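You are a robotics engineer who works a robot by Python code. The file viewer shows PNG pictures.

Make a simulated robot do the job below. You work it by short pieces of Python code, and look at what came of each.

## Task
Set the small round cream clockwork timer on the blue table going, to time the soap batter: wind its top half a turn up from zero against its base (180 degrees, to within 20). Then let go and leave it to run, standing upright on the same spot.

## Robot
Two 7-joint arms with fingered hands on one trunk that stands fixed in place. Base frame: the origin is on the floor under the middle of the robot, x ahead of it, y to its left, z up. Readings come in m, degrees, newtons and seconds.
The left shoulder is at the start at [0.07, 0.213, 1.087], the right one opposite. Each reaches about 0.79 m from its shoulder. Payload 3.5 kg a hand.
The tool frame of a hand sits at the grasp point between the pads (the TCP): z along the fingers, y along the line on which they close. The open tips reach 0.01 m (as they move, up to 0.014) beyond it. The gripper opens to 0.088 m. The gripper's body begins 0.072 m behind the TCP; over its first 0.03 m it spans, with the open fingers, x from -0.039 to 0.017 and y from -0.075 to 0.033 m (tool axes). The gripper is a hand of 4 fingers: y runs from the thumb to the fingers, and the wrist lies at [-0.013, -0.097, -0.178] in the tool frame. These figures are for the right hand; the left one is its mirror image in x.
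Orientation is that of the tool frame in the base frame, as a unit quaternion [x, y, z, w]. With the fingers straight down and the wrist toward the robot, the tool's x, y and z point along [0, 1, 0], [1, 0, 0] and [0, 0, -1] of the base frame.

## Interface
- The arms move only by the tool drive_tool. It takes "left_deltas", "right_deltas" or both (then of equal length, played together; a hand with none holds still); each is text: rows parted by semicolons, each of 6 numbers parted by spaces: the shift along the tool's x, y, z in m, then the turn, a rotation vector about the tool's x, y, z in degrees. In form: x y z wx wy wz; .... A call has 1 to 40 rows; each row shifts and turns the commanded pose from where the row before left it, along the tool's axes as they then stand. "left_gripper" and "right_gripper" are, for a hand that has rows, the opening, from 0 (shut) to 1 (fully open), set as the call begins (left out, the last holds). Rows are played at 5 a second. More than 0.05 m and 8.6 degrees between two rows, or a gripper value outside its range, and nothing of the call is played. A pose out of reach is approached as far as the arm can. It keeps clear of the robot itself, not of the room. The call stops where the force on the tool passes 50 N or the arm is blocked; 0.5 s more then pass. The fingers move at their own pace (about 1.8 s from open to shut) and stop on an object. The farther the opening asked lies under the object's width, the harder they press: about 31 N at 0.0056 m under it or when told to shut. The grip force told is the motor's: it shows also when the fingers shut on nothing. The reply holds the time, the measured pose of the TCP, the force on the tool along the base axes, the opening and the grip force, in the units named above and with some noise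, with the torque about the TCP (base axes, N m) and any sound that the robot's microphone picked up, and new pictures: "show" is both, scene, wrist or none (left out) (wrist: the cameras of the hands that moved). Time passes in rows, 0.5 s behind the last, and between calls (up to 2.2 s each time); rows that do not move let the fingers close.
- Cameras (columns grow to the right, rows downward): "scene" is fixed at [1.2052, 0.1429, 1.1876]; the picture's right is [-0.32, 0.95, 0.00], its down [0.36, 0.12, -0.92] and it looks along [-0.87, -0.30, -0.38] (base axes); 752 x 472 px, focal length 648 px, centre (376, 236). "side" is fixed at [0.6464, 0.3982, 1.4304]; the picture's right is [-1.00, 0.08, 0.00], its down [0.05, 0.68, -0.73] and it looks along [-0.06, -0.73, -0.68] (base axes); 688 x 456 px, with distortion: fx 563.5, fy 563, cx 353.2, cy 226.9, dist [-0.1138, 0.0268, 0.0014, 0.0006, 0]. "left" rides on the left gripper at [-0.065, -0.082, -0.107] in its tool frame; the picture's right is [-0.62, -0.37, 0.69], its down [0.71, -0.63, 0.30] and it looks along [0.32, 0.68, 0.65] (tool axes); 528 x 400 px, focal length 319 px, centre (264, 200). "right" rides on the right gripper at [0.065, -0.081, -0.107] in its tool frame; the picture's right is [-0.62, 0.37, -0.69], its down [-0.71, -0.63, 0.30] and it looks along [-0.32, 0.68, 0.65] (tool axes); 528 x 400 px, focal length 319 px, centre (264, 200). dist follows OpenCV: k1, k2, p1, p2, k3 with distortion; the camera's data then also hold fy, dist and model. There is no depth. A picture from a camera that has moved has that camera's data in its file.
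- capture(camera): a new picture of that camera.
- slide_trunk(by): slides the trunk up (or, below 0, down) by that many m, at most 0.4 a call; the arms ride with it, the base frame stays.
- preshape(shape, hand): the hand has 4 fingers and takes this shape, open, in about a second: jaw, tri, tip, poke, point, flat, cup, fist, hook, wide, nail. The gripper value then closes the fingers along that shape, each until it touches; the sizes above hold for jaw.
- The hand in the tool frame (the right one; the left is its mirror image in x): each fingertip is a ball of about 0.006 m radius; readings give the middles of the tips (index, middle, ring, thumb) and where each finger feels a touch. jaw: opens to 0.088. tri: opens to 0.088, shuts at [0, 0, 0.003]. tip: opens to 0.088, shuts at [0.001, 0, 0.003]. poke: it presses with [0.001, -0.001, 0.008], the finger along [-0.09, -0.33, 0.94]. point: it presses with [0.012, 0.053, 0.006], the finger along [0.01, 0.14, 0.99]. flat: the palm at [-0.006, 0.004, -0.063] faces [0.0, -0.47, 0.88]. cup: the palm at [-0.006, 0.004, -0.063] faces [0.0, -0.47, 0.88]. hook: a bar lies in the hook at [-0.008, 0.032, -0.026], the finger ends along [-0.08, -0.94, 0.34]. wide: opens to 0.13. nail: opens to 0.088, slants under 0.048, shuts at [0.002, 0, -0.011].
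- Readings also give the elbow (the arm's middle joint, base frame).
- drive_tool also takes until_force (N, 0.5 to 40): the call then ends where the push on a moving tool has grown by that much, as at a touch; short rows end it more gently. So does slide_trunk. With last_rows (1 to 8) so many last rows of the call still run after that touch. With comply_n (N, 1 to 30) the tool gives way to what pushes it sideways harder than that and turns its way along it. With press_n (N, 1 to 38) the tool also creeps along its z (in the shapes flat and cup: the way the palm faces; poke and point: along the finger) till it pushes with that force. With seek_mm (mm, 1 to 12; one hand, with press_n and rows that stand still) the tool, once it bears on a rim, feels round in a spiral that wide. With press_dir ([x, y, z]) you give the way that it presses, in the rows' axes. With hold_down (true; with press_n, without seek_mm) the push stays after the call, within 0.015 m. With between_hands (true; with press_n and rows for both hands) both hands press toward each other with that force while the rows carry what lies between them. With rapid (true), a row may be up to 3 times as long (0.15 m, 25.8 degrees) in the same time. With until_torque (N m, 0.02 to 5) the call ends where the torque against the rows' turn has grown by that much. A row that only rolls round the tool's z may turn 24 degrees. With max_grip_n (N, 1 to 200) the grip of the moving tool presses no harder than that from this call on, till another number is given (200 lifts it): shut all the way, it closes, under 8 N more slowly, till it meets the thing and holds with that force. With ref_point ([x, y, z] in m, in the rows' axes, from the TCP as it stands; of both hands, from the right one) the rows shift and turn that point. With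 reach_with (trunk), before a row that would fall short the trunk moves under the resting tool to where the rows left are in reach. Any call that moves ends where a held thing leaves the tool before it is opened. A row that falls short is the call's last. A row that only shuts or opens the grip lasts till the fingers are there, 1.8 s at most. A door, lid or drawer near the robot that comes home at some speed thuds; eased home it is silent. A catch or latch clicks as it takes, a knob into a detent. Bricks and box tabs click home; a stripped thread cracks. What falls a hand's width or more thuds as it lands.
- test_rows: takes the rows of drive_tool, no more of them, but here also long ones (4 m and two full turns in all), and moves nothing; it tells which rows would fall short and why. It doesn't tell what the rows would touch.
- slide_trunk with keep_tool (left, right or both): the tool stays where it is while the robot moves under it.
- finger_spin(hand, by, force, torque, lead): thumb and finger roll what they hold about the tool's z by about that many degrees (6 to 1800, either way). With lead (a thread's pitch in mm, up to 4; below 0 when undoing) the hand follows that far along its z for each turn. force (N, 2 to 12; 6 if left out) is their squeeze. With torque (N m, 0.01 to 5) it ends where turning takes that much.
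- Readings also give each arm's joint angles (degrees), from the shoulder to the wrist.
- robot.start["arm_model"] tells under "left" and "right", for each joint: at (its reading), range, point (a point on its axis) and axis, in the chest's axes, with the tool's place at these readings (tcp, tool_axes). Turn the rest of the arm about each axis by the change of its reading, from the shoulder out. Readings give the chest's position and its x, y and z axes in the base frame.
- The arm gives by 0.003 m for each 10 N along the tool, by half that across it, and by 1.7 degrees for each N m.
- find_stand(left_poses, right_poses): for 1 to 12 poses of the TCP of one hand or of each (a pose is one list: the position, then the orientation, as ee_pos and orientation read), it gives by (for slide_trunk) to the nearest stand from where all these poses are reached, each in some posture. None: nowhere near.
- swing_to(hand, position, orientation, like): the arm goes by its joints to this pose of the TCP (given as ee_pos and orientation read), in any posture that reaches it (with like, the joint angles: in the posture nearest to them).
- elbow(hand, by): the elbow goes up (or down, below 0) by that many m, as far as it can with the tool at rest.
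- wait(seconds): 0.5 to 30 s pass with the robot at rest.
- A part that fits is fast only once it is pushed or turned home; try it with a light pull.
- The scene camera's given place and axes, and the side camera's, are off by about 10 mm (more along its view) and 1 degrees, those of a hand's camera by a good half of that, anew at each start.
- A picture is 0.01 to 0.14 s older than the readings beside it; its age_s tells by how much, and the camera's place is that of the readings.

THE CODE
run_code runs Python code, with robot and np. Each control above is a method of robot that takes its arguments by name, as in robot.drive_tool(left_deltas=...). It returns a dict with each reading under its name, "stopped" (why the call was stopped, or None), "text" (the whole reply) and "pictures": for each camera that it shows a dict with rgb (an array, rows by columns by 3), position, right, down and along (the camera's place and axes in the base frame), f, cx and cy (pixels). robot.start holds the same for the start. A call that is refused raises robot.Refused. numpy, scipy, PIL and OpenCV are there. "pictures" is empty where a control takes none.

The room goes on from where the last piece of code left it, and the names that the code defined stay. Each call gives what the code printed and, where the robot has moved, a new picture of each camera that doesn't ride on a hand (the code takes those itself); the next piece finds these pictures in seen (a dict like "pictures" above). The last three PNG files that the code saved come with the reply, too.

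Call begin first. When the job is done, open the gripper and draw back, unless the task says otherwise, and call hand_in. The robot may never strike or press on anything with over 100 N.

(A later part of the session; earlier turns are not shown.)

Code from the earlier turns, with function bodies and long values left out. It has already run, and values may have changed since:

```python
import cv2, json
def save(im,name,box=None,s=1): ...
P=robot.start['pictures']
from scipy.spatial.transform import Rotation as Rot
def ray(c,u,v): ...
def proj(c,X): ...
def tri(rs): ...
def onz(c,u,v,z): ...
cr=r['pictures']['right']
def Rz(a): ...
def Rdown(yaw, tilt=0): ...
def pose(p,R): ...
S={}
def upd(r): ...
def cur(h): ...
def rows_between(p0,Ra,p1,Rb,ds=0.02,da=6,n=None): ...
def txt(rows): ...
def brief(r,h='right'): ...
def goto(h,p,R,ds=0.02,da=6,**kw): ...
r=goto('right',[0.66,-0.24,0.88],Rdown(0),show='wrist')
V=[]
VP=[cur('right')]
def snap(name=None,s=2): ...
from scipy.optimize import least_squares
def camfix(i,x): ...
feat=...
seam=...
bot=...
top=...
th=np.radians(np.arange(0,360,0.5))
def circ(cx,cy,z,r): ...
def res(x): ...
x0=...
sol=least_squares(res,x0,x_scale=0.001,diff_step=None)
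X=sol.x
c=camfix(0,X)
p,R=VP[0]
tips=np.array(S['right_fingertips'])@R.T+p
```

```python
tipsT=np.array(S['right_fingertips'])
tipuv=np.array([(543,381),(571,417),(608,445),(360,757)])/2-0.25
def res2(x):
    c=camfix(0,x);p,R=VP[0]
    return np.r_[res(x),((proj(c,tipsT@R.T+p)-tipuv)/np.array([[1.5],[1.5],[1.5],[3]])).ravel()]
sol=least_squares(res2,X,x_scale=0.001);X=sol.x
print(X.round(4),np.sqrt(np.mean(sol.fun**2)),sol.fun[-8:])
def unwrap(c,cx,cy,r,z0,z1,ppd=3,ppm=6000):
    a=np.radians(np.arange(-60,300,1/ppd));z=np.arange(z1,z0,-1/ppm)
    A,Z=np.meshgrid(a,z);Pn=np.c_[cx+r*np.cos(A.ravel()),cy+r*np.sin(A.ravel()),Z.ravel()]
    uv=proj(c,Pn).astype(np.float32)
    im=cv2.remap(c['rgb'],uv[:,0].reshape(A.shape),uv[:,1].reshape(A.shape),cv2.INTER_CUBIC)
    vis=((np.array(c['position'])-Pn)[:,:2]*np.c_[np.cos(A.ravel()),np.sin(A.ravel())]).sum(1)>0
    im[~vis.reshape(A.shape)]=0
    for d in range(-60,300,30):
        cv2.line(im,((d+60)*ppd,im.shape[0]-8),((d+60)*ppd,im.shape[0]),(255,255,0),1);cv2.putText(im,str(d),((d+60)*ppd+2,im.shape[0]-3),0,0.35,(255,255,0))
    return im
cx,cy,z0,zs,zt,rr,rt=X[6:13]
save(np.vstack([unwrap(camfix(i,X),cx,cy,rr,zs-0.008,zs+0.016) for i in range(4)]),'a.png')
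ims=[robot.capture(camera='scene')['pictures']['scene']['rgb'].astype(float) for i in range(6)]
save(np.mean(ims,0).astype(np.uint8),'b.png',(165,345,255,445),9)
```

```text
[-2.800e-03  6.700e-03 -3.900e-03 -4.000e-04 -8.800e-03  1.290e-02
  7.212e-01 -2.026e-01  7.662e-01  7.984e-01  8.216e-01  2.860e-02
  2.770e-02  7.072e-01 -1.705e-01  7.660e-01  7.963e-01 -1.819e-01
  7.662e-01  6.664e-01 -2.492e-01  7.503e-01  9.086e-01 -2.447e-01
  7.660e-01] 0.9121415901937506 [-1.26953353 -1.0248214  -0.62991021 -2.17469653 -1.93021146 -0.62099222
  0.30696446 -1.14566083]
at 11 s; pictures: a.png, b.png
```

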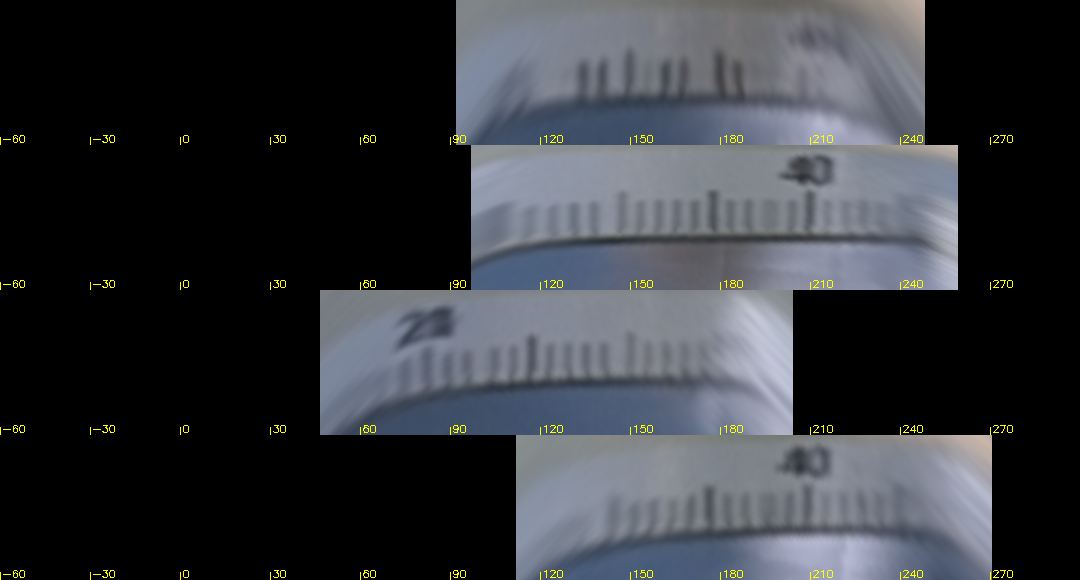

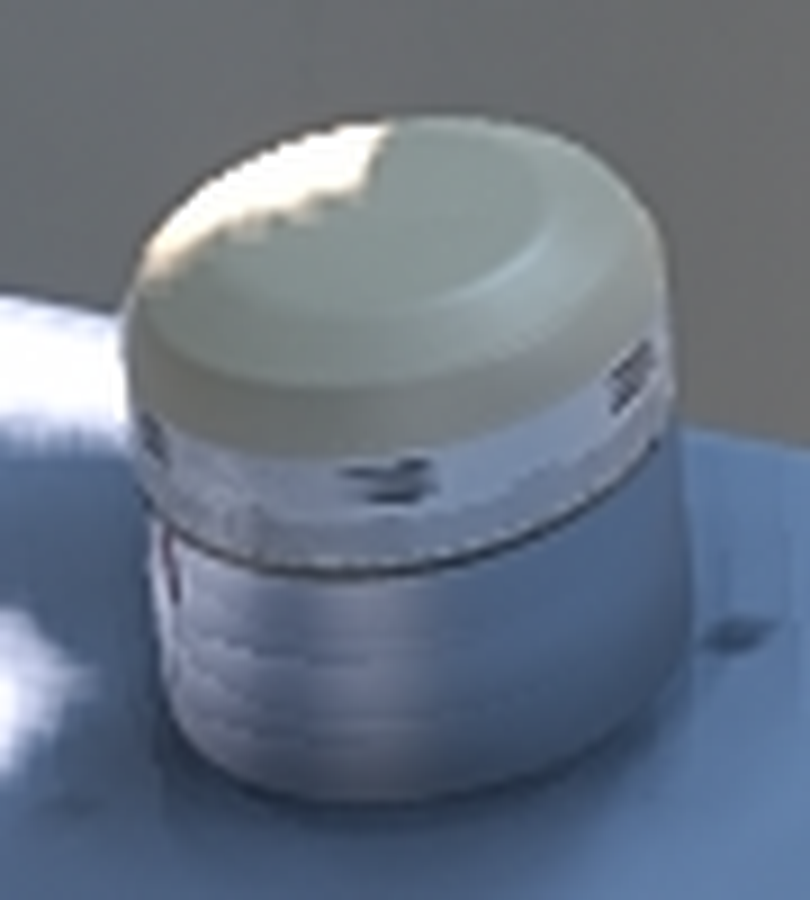

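```python
r=upd(robot.preshape(shape='tri',hand='right'));print(r['right_fingertips'])
goto('right',[0.721,-0.203,0.865],Rdown(0),right_gripper=0.0,max_grip_n=10)
snap('a.png')
r=upd(robot.drive_tool(right_deltas='0 0 0 0 0 0;0 0 0 0 0 0'));brief(r);print(r['right_fingertips'])
r=upd(robot.drive_tool(right_deltas=txt([[0,0,0.002,0,0,0]]*28),until_force=2.5));print(r['text'])
snap('b.png')
```

```text
[[0.0072, 0.0493, 0.0024], [-0.0073, 0.0504, 0.0032], [-0.0209, -0.0057, -0.0412], [-0.0003, -0.05, 0.0008]]
t 14.4 stop None right p [ 0.7196 -0.2017  0.8644] yaw -0.2 z [-0.004  0.001 -1.   ] F [0.0, 0.0, 0.1] T [0.02, -0.02, 0.03] gap 0.0338 gf 0.2 q [121.0, 0.4, 0.7, 53.9, 0.8, -30.0, -0.8]
t 16.1 stop None right p [ 0.7198 -0.2016  0.8642] yaw 0.0 z [-0.003  0.    -1.   ] F [0.1, 0.2, -0.8] T [0.02, 0.05, -0.03] gap 0.0001 gf 9.6 q [120.9, 0.4, 0.7, 53.9, 0.7, -30.0, -0.9]
[[0.0083, 0.0016, 0.0036], [-0.0069, 0.0015, 0.0033], [-0.0214, -0.0052, -0.0473], [-0.0009, -0.0061, 0.0023]]
clock: 20.4
left_ee_pos: [0.5461, 0.1226, 0.902]
left_orientation: [0.708, 0.707, -0.001, -0.001]
left_force: [-0.2, 0.2, -0.5]
left_torque: [0.02, 0.0, 0.03]
left_finger_gap: 0.088
left_finger_force: 0.1
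left_shape: jaw
left_fingertips: [[-0.0048, 0.0493, 0.0027], [0.0092, 0.0501, 0.0027], [0.0223, 0.0501, 0.0001], [0.0007, -0.0499, 0.0006]]
left_joint angles: [152.4, 4.9, 23.6, 107.9, 23.5, -8.9, 2.4]
left_elbow: [0.2278, 0.2293, 1.2561]
right_ee_pos: [0.7218, -0.2028, 0.833]
right_orientation: [0.707, 0.707, -0.001, -0.001]
right_force: [1.2, -0.1, 0.2]
right_torque: [-0.03, -0.03, 0.0]
right_finger_gap: 0.0001
right_finger_force: 10.0
right_shape: tri
right_fingertips: [[0.0079, 0.001, 0.002], [-0.0089, 0.0009, 0.0021], [-0.0208, -0.0029, -0.0544], [0.0006, -0.0024, 0.0013]]
right_joint angles: [117.6, 0.5, 0.7, 54.0, 0.7, -26.5, -0.9]
right_elbow: [0.3446, -0.2175, 1.1185]
right joints allow a turn about the tool's z of: [50.0, -40.0]
trunk travel left (down, up): [-0.569, 0.271]
chest position: [0.0034, -0.0006, 1.0063]
chest axes: [[1.0, 0.0, -0.0037], [0.0, 1.0, 0.0001], [0.0037, -0.0001, 1.0]]
stopped in row 19 (right hand): the force on the tool changed by as much as was asked; the commanded pose now lies on the row's line, as far along as the tool got
at 20 s; pictures: scene, side, a.png, b.png
```

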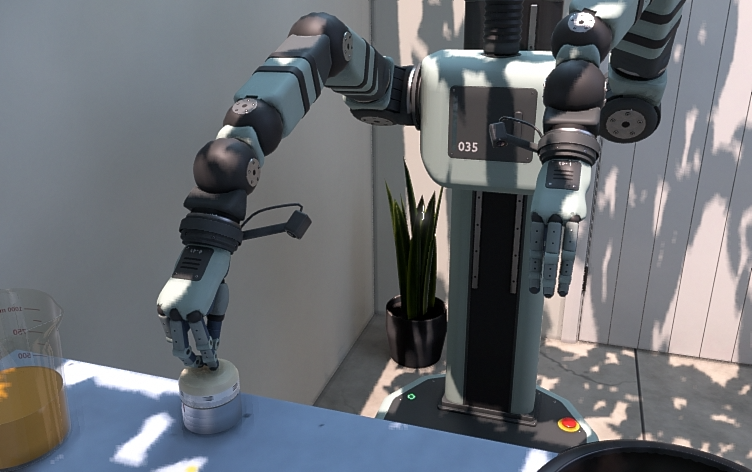

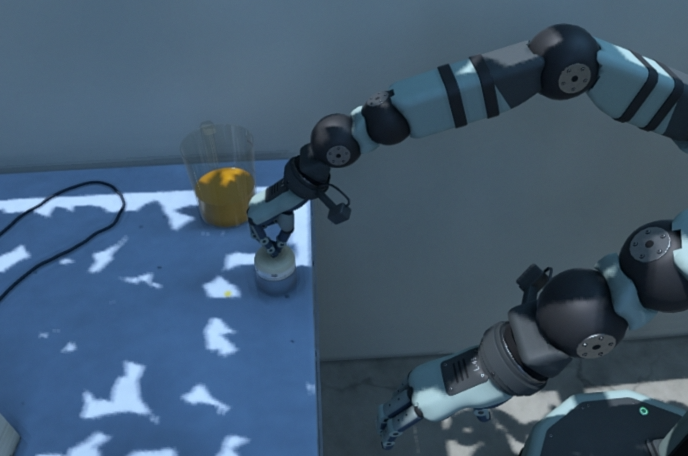

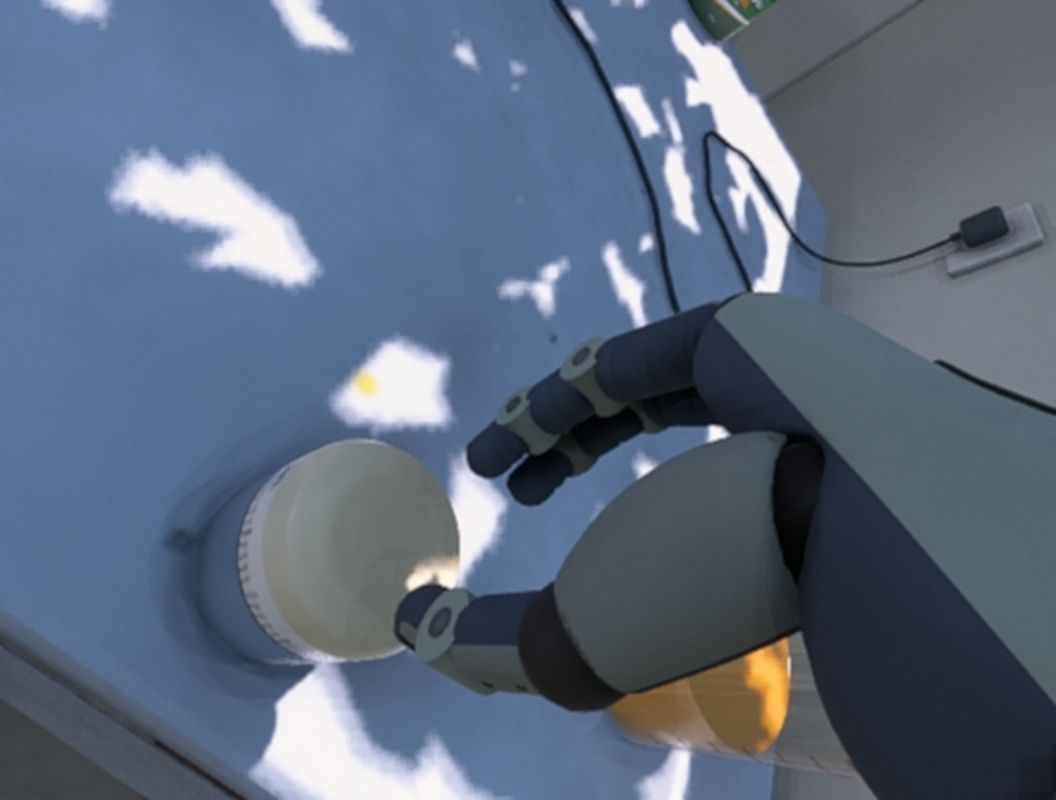

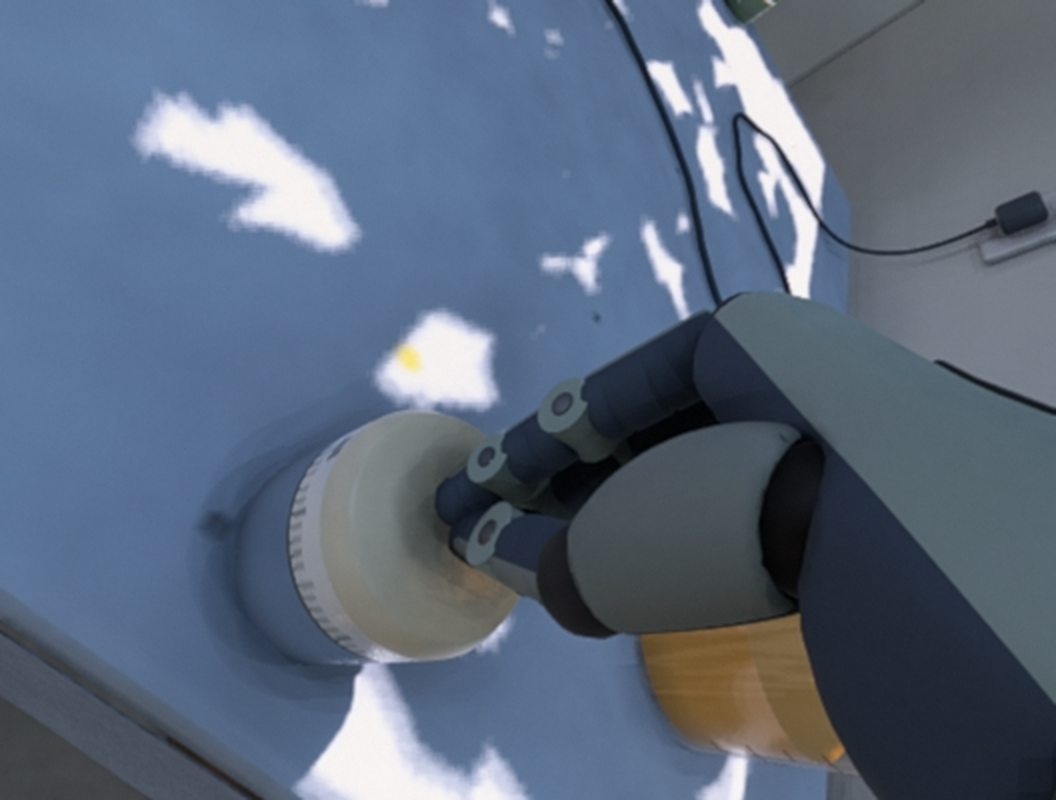

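```python
for i in range(2):
    r=upd(robot.drive_tool(right_deltas='0 0 0.0012 0 0 0;0 0 0 0 0 0;0 0 0 0 0 0;0 0 0 0 0 0'));brief(r);print(r['right_fingertips'],[l for l in r['text'].split('\n') if 'touch' in l or 'sound' in l])
goto('right',[0.721,-0.203,0.85],Rdown(0))
r=upd(robot.drive_tool(right_deltas='0 0 0 0 0 0',right_gripper=1.0));brief(r)
seam[4]=[(249,508),(238,555),(245,600),(268,637),(300,658)]
seam[5]=[(335,442),(302,482),(289,540),(299,598),(330,642)]
feat['spot'].update({4:(181,540),5:(217,523)});feat['yel'].update({4:(365,383),5:(408,357)});feat['sp2'].update({4:(553,338),5:(597,317)})
top[4]=[(365,439),(420,459),(452,505)];top[5]=[(420,411),(470,424)]
def res3(x):
    o=list(x[:3]/0.005*0.7)+list(x[3:6]/0.01*0.7)
    cs=[camfix(i,x) for i in range(6)]
    cx,cy,z0,zs,zt,r,rt=x[6:13]
    for j,(k,f) in enumerate(feat.items()):
        Xp=x[13+3*j:16+3*j]
        for i,uv in f.items(): o+=list(proj(cs[i],Xp)[0]-np.array(uv)/2+0.25)
        if k!='scr': o.append((Xp[2]-z0)/0.001)
    for D,z,rr in((seam,zs,r),(bot,z0+0.001,r),(top,zt,rt)):
        for i,pts in D.items():
            q=proj(cs[i],circ(cx,cy,z,rr))
            for uv in pts:
                uv=np.array(uv)/2-0.25;d=np.linalg.norm(q-uv,axis=1);m=d.argmin();t=q[(m+1)%len(q)]-q[m-1];t/=np.linalg.norm(t)
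                o.append(t[0]*(uv-q[m])[1]-t[1]*(uv-q[m])[0])
    p,R=VP[0]
    return np.r_[o,((proj(cs[0],tipsT@R.T+p)-tipuv)/np.array([[1.5],[1.5],[1.5],[3]])).ravel()]
sol=least_squares(res3,X,x_scale=0.001);X=sol.x
np.set_printoptions(suppress=True,linewidth=160)
print(X.round(4),np.sqrt(np.mean(sol.fun**2)))
cx,cy,z0,zs,zt,rr,rt=X[6:13]
c=camfix(5,X);I=cv2.resize(c['rgb'],None,fx=3,fy=3,interpolation=cv2.INTER_CUBIC)
for z,r_ in((z0,rr),(zs,rr),(zt,rt),(0.825,0.018)):
    for u,v in proj(c,circ(cx,cy,z,r_))[::10]: cv2.circle(I,(int(u*3+1),int(v*3+1)),1,(255,0,0),-1)
save(I,'a.png',(250,500,950,1100),1.4)
```

```text
t 21.2 stop None right p [ 0.7215 -0.2026  0.8327] yaw 0.2 z [ 0.  0. -1.] F [-0.6, 0.6, 3.1] T [0.02, 0.02, 0.0] gap 0.0001 gf 10.1 q [117.6, 0.5, 0.7, 54.1, 0.6, -26.3, -0.9]
[[0.0088, 0.0001, 0.0031], [-0.0089, 0.0009, 0.0021], [-0.0208, -0.0029, -0.0544], [0.0006, -0.0024, 0.0013]] []
t 22.1 stop None right p [ 0.7215 -0.2026  0.8327] yaw 0.2 z [-0.001  0.001 -1.   ] F [0.2, -0.2, 3.1] T [0.02, -0.02, 0.02] gap 0.0001 gf 9.8 q [117.6, 0.5, 0.7, 54.1, 0.6, -26.3, -0.9]
[[0.0088, 0.0001, 0.0031], [-0.0089, 0.0009, 0.0021], [-0.0208, -0.0029, -0.0544], [0.0006, -0.0024, 0.0013]] []
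t 22.8 stop None right p [ 0.7187 -0.2033  0.8458] yaw 0.1 z [-0.003 -0.    -1.   ] F [-0.6, 0.2, -0.1] T [-0.04, -0.01, -0.04] gap 0.0001 gf 10.4 q [119.4, 0.6, 0.7, 54.7, 0.7, -27.7, -1.0]
t 27.9 stop None right p [ 0.7192 -0.203   0.8457] yaw 0.1 z [-0.003 -0.    -1.   ] F [-1.0, 0.7, 0.6] T [-0.02, -0.02, 0.04] gap 0.0831 gf 0.1 q [119.4, 0.5, 0.7, 54.7, 0.7, -27.7, -0.9]
[-0.0034  0.0016 -0.0054 -0.0105 -0.0021  0.0059  0.7225 -0.202   0.7641  0.7968  0.8194  0.0302  0.0292  0.7082 -0.169   0.7633  0.7984 -0.1798  0.7645
  0.6661 -0.2498  0.7471  0.9147 -0.2433  0.7642] 1.2171260347772919
at 28 s; pictures: scene, side, a.png
```

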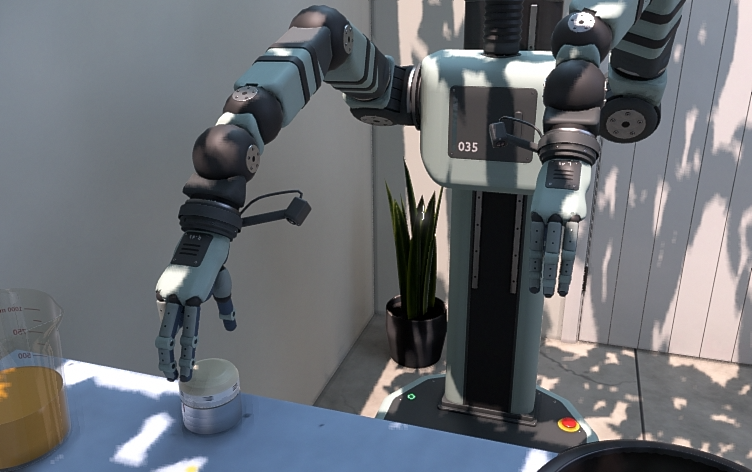

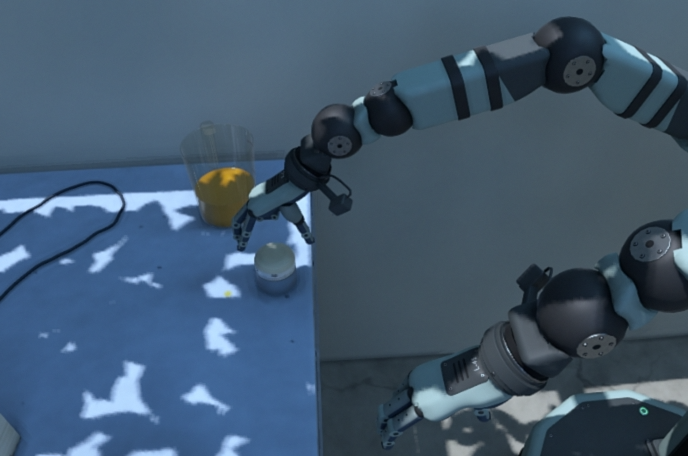

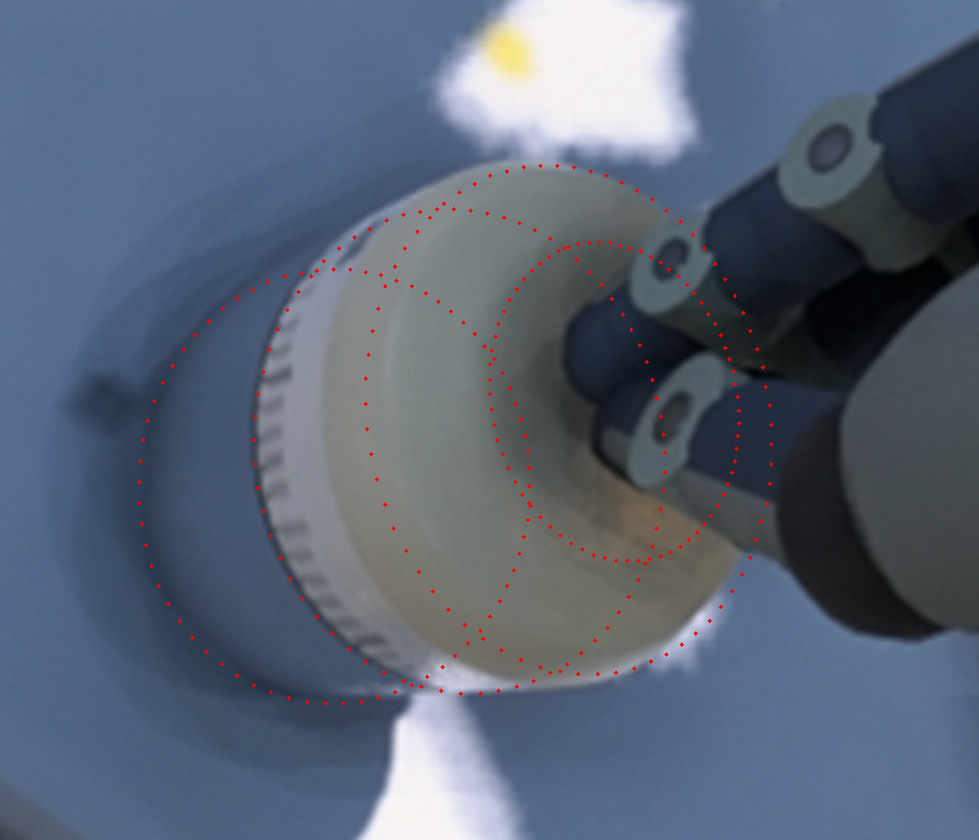

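```python
C=np.array([0.722,-0.2025]);ZG=0.812
def fine(h,p,R,tol=0.001,n=2,**kw):
    r=goto(h,p,R,**kw)
    for i in range(n):
        p0,Ra=cur(h)
        if np.linalg.norm(p0-p)<tol: break
        r=goto(h,p,R)
    return r
def info(r): print('   tips',r['right_fingertips'],[l for l in r['text'].split('\n') if any(w in l for w in('touch','sound','stopped','allow','press','heard','tick'))])
r=upd(robot.slide_trunk(by=-0.02,keep_tool='right'));brief(r)
fine('right',np.r_[C,0.845],Rdown(24))
r=goto('right',np.r_[C,ZG],Rdown(24),ds=0.006,until_force=4)
r=fine('right',np.r_[C,ZG],Rdown(24));info(r)
snap('a.png')
print(robot.test_rows(right_deltas=txt([[0,0,0,0,0,6]]*11))['text'])
```

```text
t 28.9 stop None right p [ 0.7199 -0.2027  0.8474] yaw 0.1 z [ 0.  0. -1.] F [0.7, 0.1, -1.0] T [0.03, -0.03, -0.02] gap 0.0831 gf 0.1 q [121.1, 0.4, 0.3, 53.9, 0.2, -30.1, -0.5]
t 30.3 stop None right p [ 0.7228 -0.2024  0.8428] yaw 23.9 z [-0.001 -0.002 -1.   ] F [0.7, -0.1, -0.5] T [-0.01, 0.04, -0.03] gap 0.0831 gf 0.2 q [114.5, 7.3, 1.9, 41.9, -17.0, -38.6, -16.5]
t 31.6 stop None right p [ 0.7218 -0.2021  0.8454] yaw 23.8 z [-0.001 -0.002 -1.   ] F [0.0, -0.1, 0.2] T [0.03, 0.01, 0.0] gap 0.0831 gf 0.1 q [115.1, 7.3, 1.8, 42.7, -17.0, -38.4, -16.4]
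t 33.5 stop None right p [ 0.7214 -0.2032  0.8121] yaw 24.1 z [ 0.004  0.002 -1.   ] F [0.0, 0.1, -0.7] T [0.01, -0.02, -0.03] gap 0.0831 gf 0.0 q [112.4, 7.4, 1.5, 44.1, -17.5, -34.0, -17.6]
t 33.9 stop None right p [ 0.7213 -0.2032  0.8119] yaw 24.1 z [ 0.002 -0.001 -1.   ] F [0.5, 0.5, 0.0] T [0.0, 0.01, 0.02] gap 0.0831 gf 0.1 q [112.2, 7.4, 1.5, 43.8, -17.3, -34.3, -17.4]
   tips [[0.0079, 0.0503, 0.0012], [-0.0068, 0.0501, 0.0041], [-0.0214, -0.0058, -0.0456], [0.0003, -0.0495, 0.0017]] ["right joints allow a turn about the tool's z of: [70.0, -10.0]"]
every row is in reach
right fingertips at the last pose, as now bent (base frame): [[0.764, -0.23, 0.81], [0.754, -0.241, 0.809], [0.703, -0.214, 0.859], [0.684, -0.169, 0.812]]
at 34 s; pictures: scene, side, a.png
```

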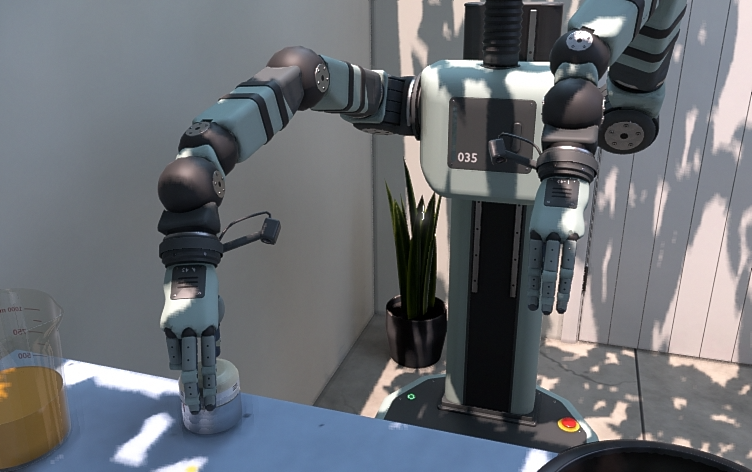

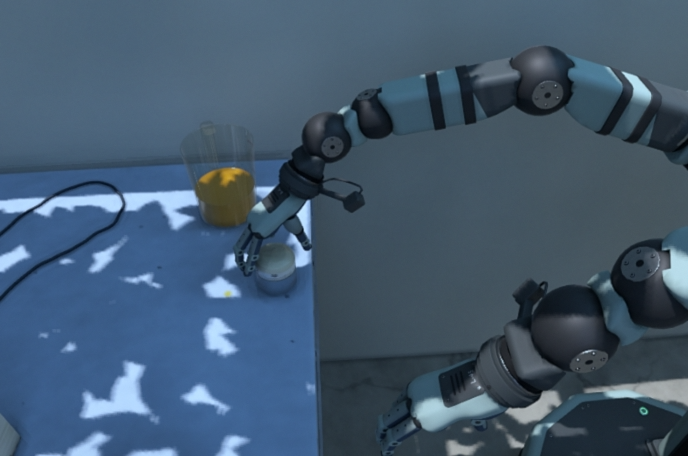

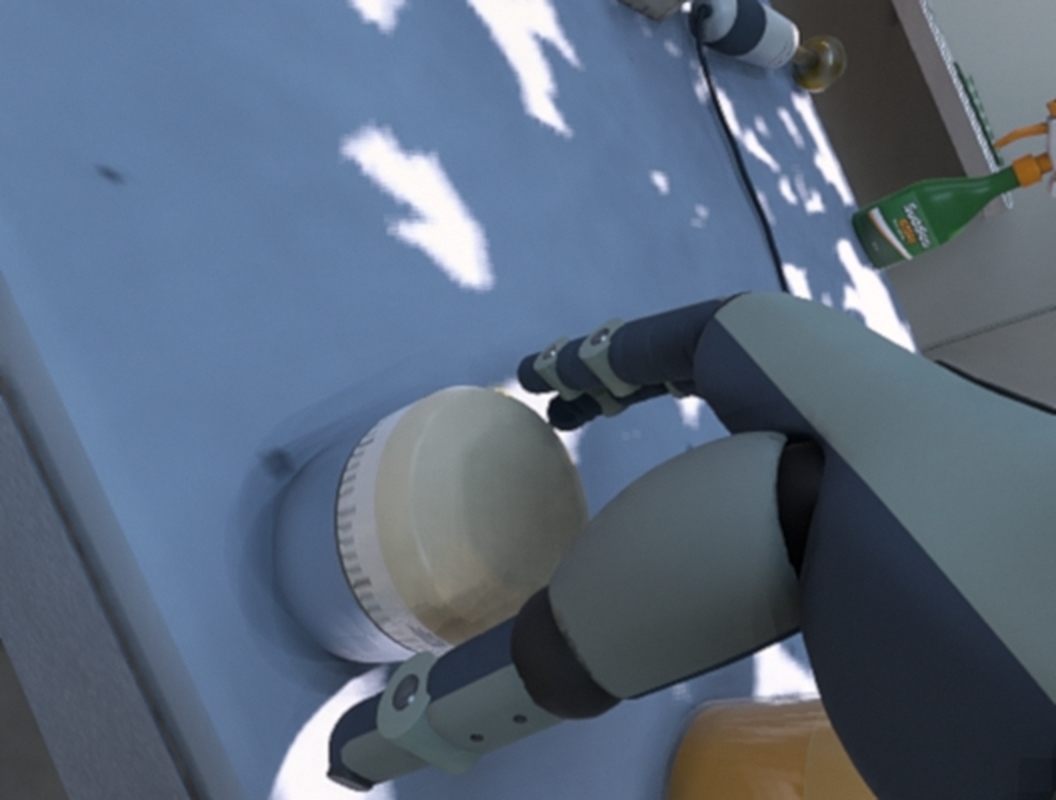

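```python
Z='0 0 0 0 0 0'
def still(n=3,**kw):
    r=upd(robot.drive_tool(right_deltas=';'.join([Z]*n),**kw));brief(r);info(r);return r
def fixed(cam,n=1): return np.mean([robot.capture(camera=cam)['pictures'][cam]['rgb'].astype(float) for i in range(n)],0).astype(np.uint8)
def crops(name,n=1):
    a=cv2.resize(fixed('scene',n)[345:445,160:260],None,fx=7,fy=7,interpolation=cv2.INTER_CUBIC)
    b=cv2.resize(fixed('side',n)[230:300,240:310],None,fx=10,fy=10,interpolation=cv2.INTER_CUBIC)
    save(np.hstack([a,b]),name)
still(4,right_gripper=0.0,max_grip_n=5)
still(4)
still(4,right_gripper=0.0,max_grip_n=30)
snap('a.png');crops('b.png',2)
```

```text
t 36.0 stop None right p [ 0.7218 -0.2029  0.8119] yaw 24.1 z [ 0.002 -0.001 -1.   ] F [-0.9, 0.3, -0.3] T [-0.02, 0.0, -0.02] gap 0.057 gf 4.3 q [112.1, 7.4, 1.6, 43.5, -17.3, -34.5, -17.4]
   tips [[0.0072, 0.0358, 0.0028], [-0.0075, 0.0364, 0.0025], [-0.0211, -0.0059, -0.0512], [-0.0005, -0.0335, 0.0026]] ['right_touch: [[0.0066, 0.0324, 0.0025], [-0.0071, 0.0318, 0.0028], -, [0.0002, -0.0293, 0.0031]]', "right joints allow a turn about the tool's z of: [70.0, -10.0]"]
t 36.9 stop None right p [ 0.7218 -0.2029  0.8118] yaw 24.1 z [ 0.002 -0.001 -1.   ] F [0.4, 0.9, 0.5] T [0.02, 0.0, 0.0] gap 0.057 gf 5.0 q [112.1, 7.3, 1.6, 43.5, -17.3, -34.5, -17.4]
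   tips [[0.0072, 0.0358, 0.0028], [-0.0075, 0.0364, 0.0025], [-0.021, -0.004, -0.0542], [-0.0005, -0.0335, 0.0026]] ['right_touch: [[0.0078, 0.0322, 0.0031], [-0.0071, 0.032, 0.0033], -, [-0.0001, -0.0282, 0.0034]]', "right joints allow a turn about the tool's z of: [70.0, -10.0]"]
t 37.9 stop None right p [ 0.7216 -0.2033  0.8119] yaw 24.1 z [ 0.002 -0.001 -1.   ] F [-0.2, -0.5, 0.1] T [-0.02, 0.08, 0.03] gap 0.0465 gf 30.1 q [112.1, 7.4, 1.6, 43.4, -17.3, -34.6, -17.4]
   tips [[0.0083, 0.0351, 0.0023], [-0.0077, 0.0343, 0.0036], [-0.0218, -0.003, -0.0544], [0.0003, -0.032, 0.0024]] ['right_touch: [[0.0067, 0.0317, 0.0032], [-0.0066, 0.0317, 0.0036], -, [-0.0002, -0.0284, 0.0033]]', "right joints allow a turn about the tool's z of: [70.0, -10.0]"]
at 38 s; pictures: scene, side, a.png, b.png
```

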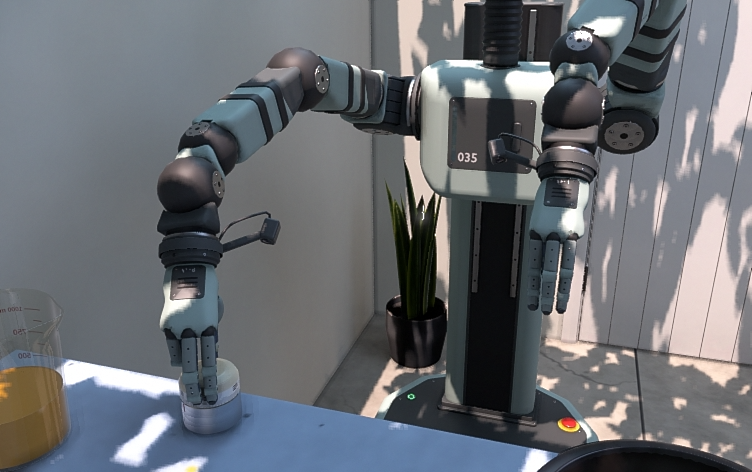

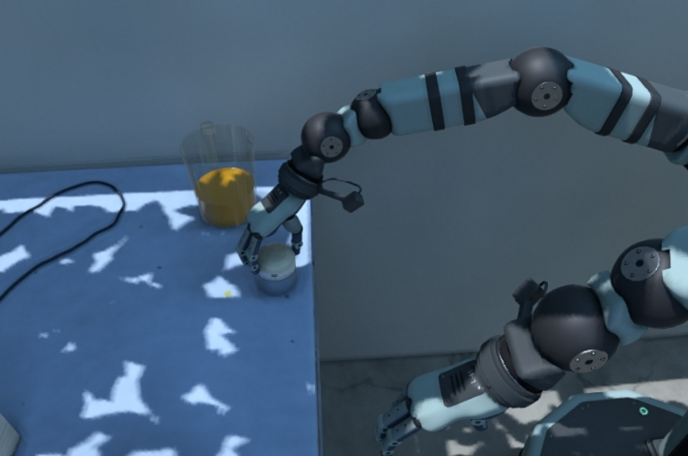

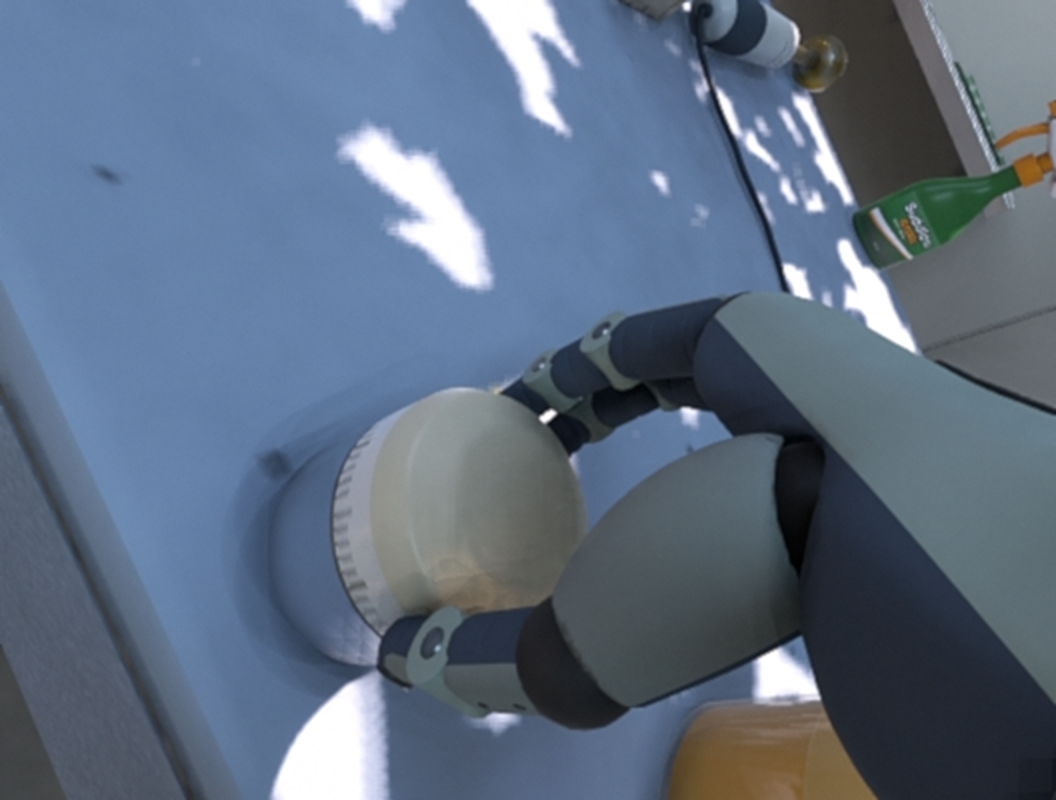

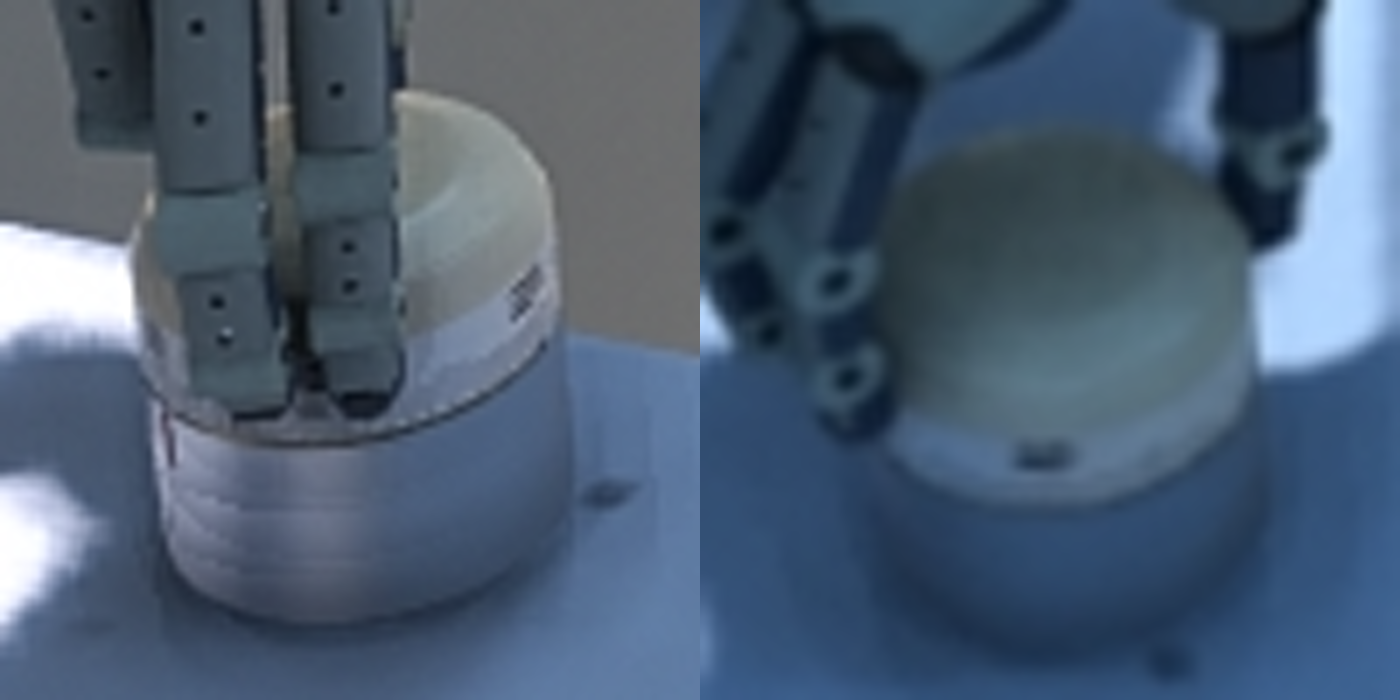

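```python
still(8,press_n=15)
r=upd(robot.drive_tool(right_deltas=txt([[0,0,0,0,0,2]]*6+[[0]*6]*2),press_n=15,ref_point=[0,0.002,0]));brief(r);info(r);print(r['text'])
snap('a.png');crops('b.png',2)
```

```text
t 39.6 stop None right p [ 0.722  -0.2031  0.8104] yaw 24.0 z [ 0.009 -0.001 -1.   ] F [-1.0, -1.2, 15.0] T [-0.04, 0.12, -0.02] gap 0.0454 gf 29.8 q [111.1, 7.4, 1.7, 42.3, -17.2, -34.5, -17.4]
   tips [[0.0083, 0.0351, 0.0023], [-0.0082, 0.0352, 0.0035], [-0.0218, -0.003, -0.0544], [-0.0006, -0.0331, 0.0015]] ['right_touch: [[0.0075, 0.0327, 0.0032], [-0.0069, 0.032, 0.0032], -, [0.0003, -0.0288, 0.0034]]', "right joints allow a turn about the tool's z of: [70.0, -10.0]"]
t 41.5 stop None right p [ 0.722  -0.2028  0.8103] yaw 11.9 z [ 0.007 -0.003 -1.   ] F [-2.6, -1.5, 14.6] T [-0.03, 0.08, 0.01] gap 0.0454 gf 29.8 q [115.1, 3.8, 0.5, 50.0, -8.3, -28.5, -9.6]
   tips [[0.0083, 0.0351, 0.0023], [-0.0082, 0.0352, 0.0035], [-0.0218, -0.003, -0.0544], [-0.0006, -0.0331, 0.0015]] ['right_touch: [[0.007, 0.0319, 0.0034], [-0.0069, 0.0316, 0.0032], -, [0.0011, -0.0289, 0.0026]]', "right joints allow a turn about the tool's z of: [60.0, -30.0]"]
clock: 41.5
left_ee_pos: [0.5462, 0.1225, 0.8829]
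left_orientation: [0.708, 0.707, -0.001, -0.001]
left_force: [1.4, -0.3, 0.2]
left_mean force: [0.11, -0.01, 0.08]
left_torque: [0.0, -0.01, -0.02]
left_finger_gap: 0.088
left_finger_force: 0.0
left_shape: jaw
left_fingertips: [[-0.0048, 0.0493, 0.0027], [0.0092, 0.0501, 0.0027], [0.0223, 0.0501, 0.0001], [0.0007, -0.0499, 0.0006]]
left_joint angles: [151.9, 5.0, 23.7, 107.8, 23.7, -8.7, 2.2]
left_elbow: [0.2325, 0.2298, 1.2357]
right_ee_pos: [0.722, -0.2028, 0.8103]
right_orientation: [0.63, 0.777, 0.001, 0.004]
right_force: [-2.6, -1.5, 14.6]
right_mean force: [-1.36, -2.21, 15.08]
right_torque: [-0.03, 0.08, 0.01]
right_finger_gap: 0.0454
right_finger_force: 29.8
right_shape: tri
right_fingertips: [[0.0083, 0.0351, 0.0023], [-0.0082, 0.0352, 0.0035], [-0.0218, -0.003, -0.0544], [-0.0006, -0.0331, 0.0015]]
right_touch: [[0.007, 0.0319, 0.0034], [-0.0069, 0.0316, 0.0032], -, [0.0011, -0.0289, 0.0026]]
right_joint angles: [115.1, 3.8, 0.5, 50.0, -8.3, -28.5, -9.6]
right_elbow: [0.3478, -0.233, 1.087]
right joints allow a turn about the tool's z of: [60.0, -30.0]
trunk travel left (down, up): [-0.549, 0.291]
chest position: [0.001, 0.0003, 0.9864]
chest axes: [[1.0, 0.0, -0.0012], [0.0, 1.0, -0.0003], [0.0012, 0.0003, 1.0]]
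at 41 s; pictures: scene, side, a.png, b.png
```

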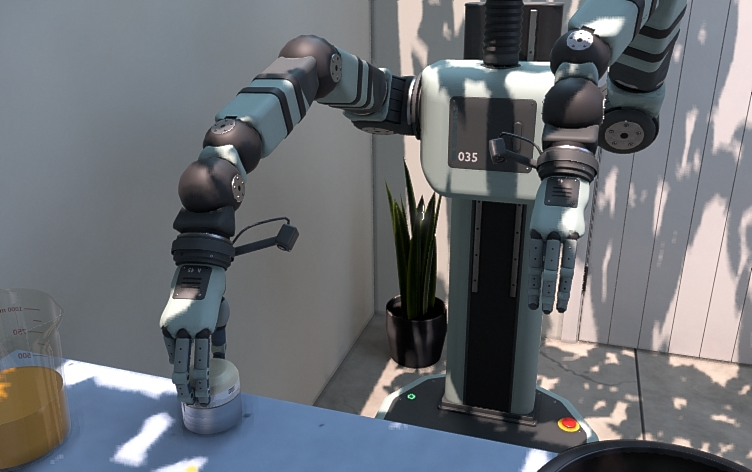

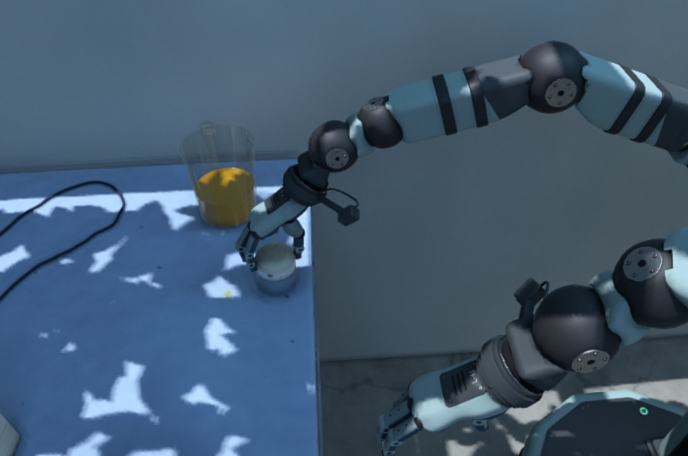

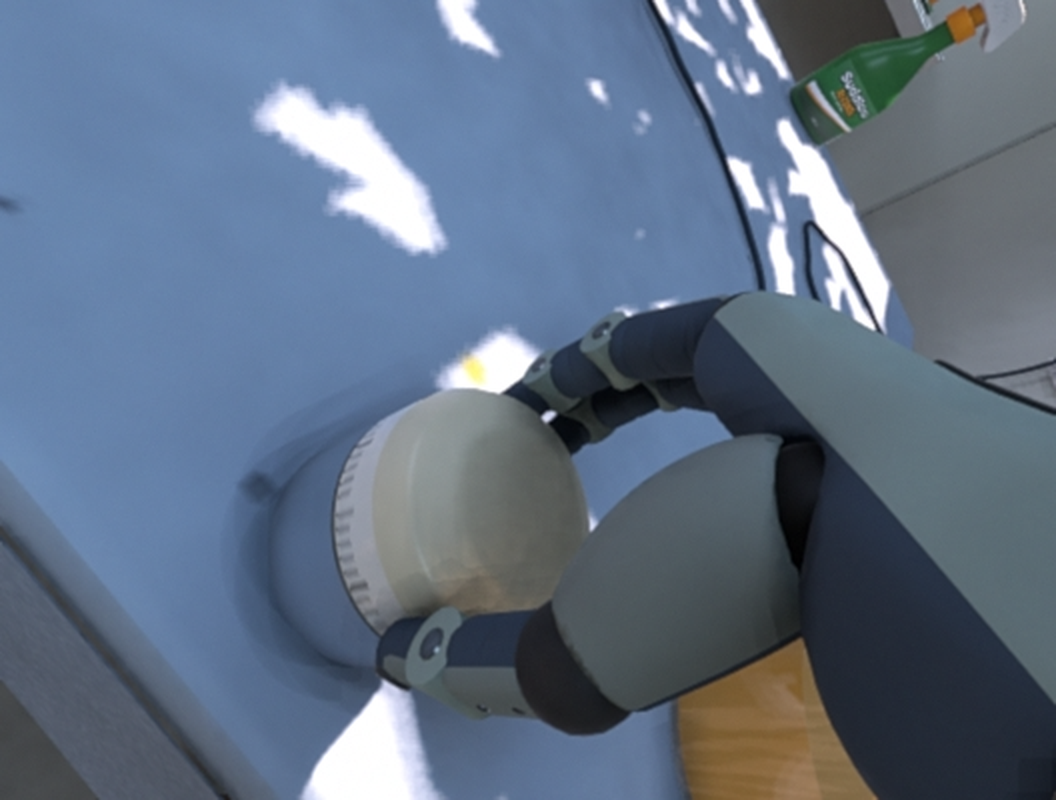

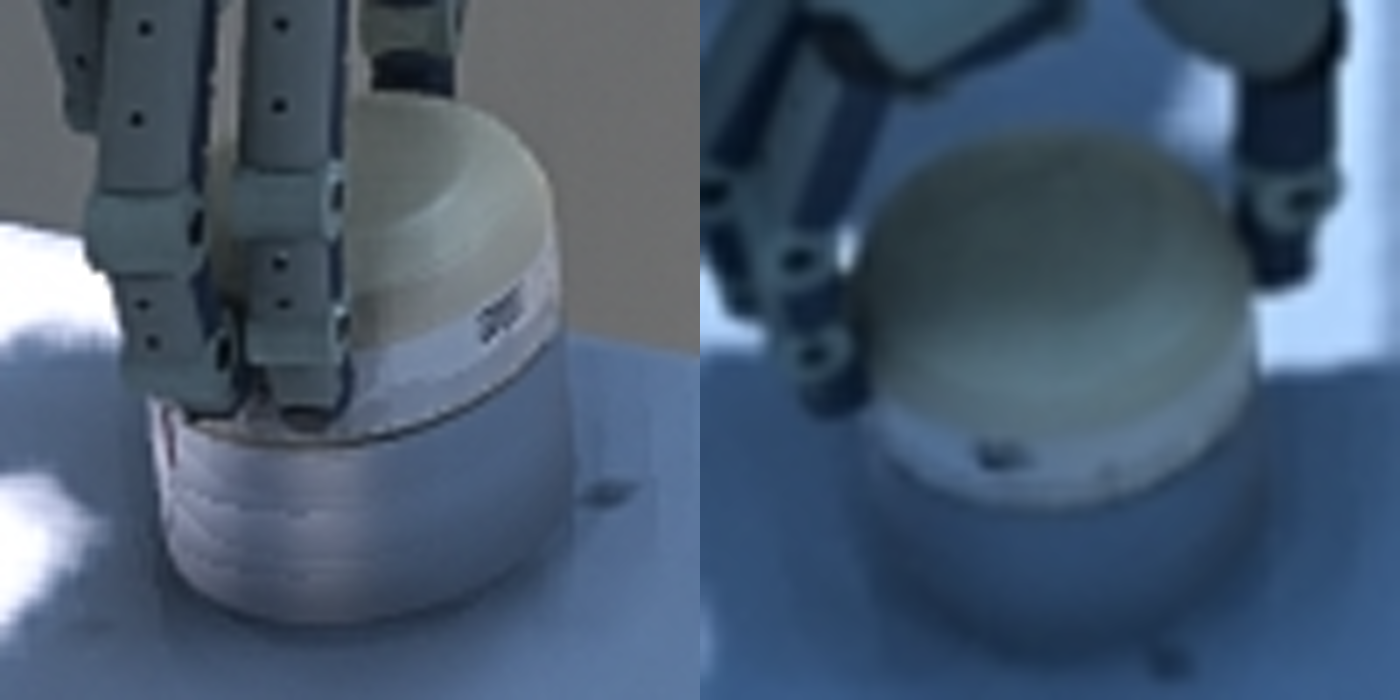

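```python
def yaw(): 
    R=cur('right')[1];return np.degrees(np.arctan2(R[1,1],R[0,1]))
def turn(deg):
    n=int(np.ceil(deg/4))
    r=upd(robot.drive_tool(right_deltas=txt([[0,0,0,0,0,deg/n]]*n+[[0]*6]*2),press_n=15,ref_point=[0,0.002,0]));brief(r);info(r);return r
turn(48)
snap('a.png');crops('b.png',1)
still(5,press_n=2)
r=still(2,right_gripper=0.95)
print(r['text'])
crops('c.png',1)
```

```text
t 44.4 stop None right p [ 0.722  -0.1992  0.8107] yaw -35.7 z [ 0.006 -0.004 -1.   ] F [-3.0, -0.4, 14.7] T [0.07, 0.08, -0.01] gap 0.0457 gf 30.3 q [109.5, -10.4, -1.4, 39.6, 27.6, -38.7, 22.9]
   tips [[0.0077, 0.0348, 0.0035], [-0.0081, 0.0339, 0.0024], [-0.0218, -0.003, -0.0544], [-0.0006, -0.0331, 0.0015]] ['right_touch: [[0.0066, 0.0324, 0.0034], [-0.0067, 0.0319, 0.0018], -, [0.0006, -0.0282, 0.0015]]', "right joints allow a turn about the tool's z of: [10.0, -70.0]"]
t 45.7 stop None right p [ 0.7227 -0.2005  0.8109] yaw -35.6 z [-0.002 -0.005 -1.   ] F [1.0, -0.4, 3.0] T [0.0, 0.01, 0.02] gap 0.0453 gf 30.2 q [110.0, -10.5, -1.4, 39.9, 27.7, -39.2, 22.7]
   tips [[0.0087, 0.0357, 0.0029], [-0.0081, 0.0339, 0.0024], [-0.0218, -0.003, -0.0544], [-0.0006, -0.0331, 0.0015]] ['right_touch: [[0.0068, 0.0321, 0.0034], [-0.0069, 0.0327, 0.0033], -, [0.0007, -0.029, 0.0024]]', "right joints allow a turn about the tool's z of: [10.0, -70.0]"]
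t 47.7 stop None right p [ 0.7222 -0.1996  0.8105] yaw -35.6 z [-0.003 -0.004 -1.   ] F [-0.1, -0.1, 0.0] T [-0.01, 0.02, -0.01] gap 0.0812 gf 0.1 q [110.1, -10.5, -1.2, 40.2, 27.7, -39.0, 22.8]
   tips [[0.0075, 0.048, 0.0034], [-0.0084, 0.0498, 0.0029], [-0.0214, -0.0056, -0.0473], [-0.0001, -0.0491, 0.0013]] ["right joints allow a turn about the tool's z of: [10.0, -70.0]"]
clock: 47.7
left_ee_pos: [0.5452, 0.1228, 0.8827]
left_orientation: [0.708, 0.707, -0.001, -0.001]
left_force: [-0.5, -0.1, -0.5]
left_mean force: [-0.1, 0.1, -0.2]
left_torque: [-0.02, 0.01, 0.0]
left_finger_gap: 0.088
left_finger_force: 0.1
left_shape: jaw
left_fingertips: [[-0.0048, 0.0493, 0.0027], [0.0092, 0.0501, 0.0027], [0.0223, 0.0501, 0.0001], [0.0007, -0.0499, 0.0006]]
left_joint angles: [152.2, 5.0, 23.8, 108.0, 23.8, -8.6, 2.3]
left_elbow: [0.2302, 0.2265, 1.2346]
right_ee_pos: [0.7222, -0.1996, 0.8105]
right_orientation: [0.89, 0.457, -0.002, 0.001]
right_force: [-0.1, -0.1, 0.0]
right_mean force: [0.03, -0.36, 0.93]
right_torque: [-0.01, 0.02, -0.01]
right_finger_gap: 0.0812
right_finger_force: 0.1
right_shape: tri
right_fingertips: [[0.0075, 0.048, 0.0034], [-0.0084, 0.0498, 0.0029], [-0.0214, -0.0056, -0.0473], [-0.0001, -0.0491, 0.0013]]
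right_joint angles: [110.1, -10.5, -1.2, 40.2, 27.7, -39.0, 22.8]
right_elbow: [0.3559, -0.1626, 1.0605]
right joints allow a turn about the tool's z of: [10.0, -70.0]
trunk travel left (down, up): [-0.549, 0.291]
chest position: [0.0036, 0.0004, 0.9866]
chest axes: [[1.0, 0.0, -0.0039], [0.0, 1.0, -0.0001], [0.0039, 0.0001, 1.0]]
at 48 s; pictures: scene, side, a.png, b.png, c.png
```

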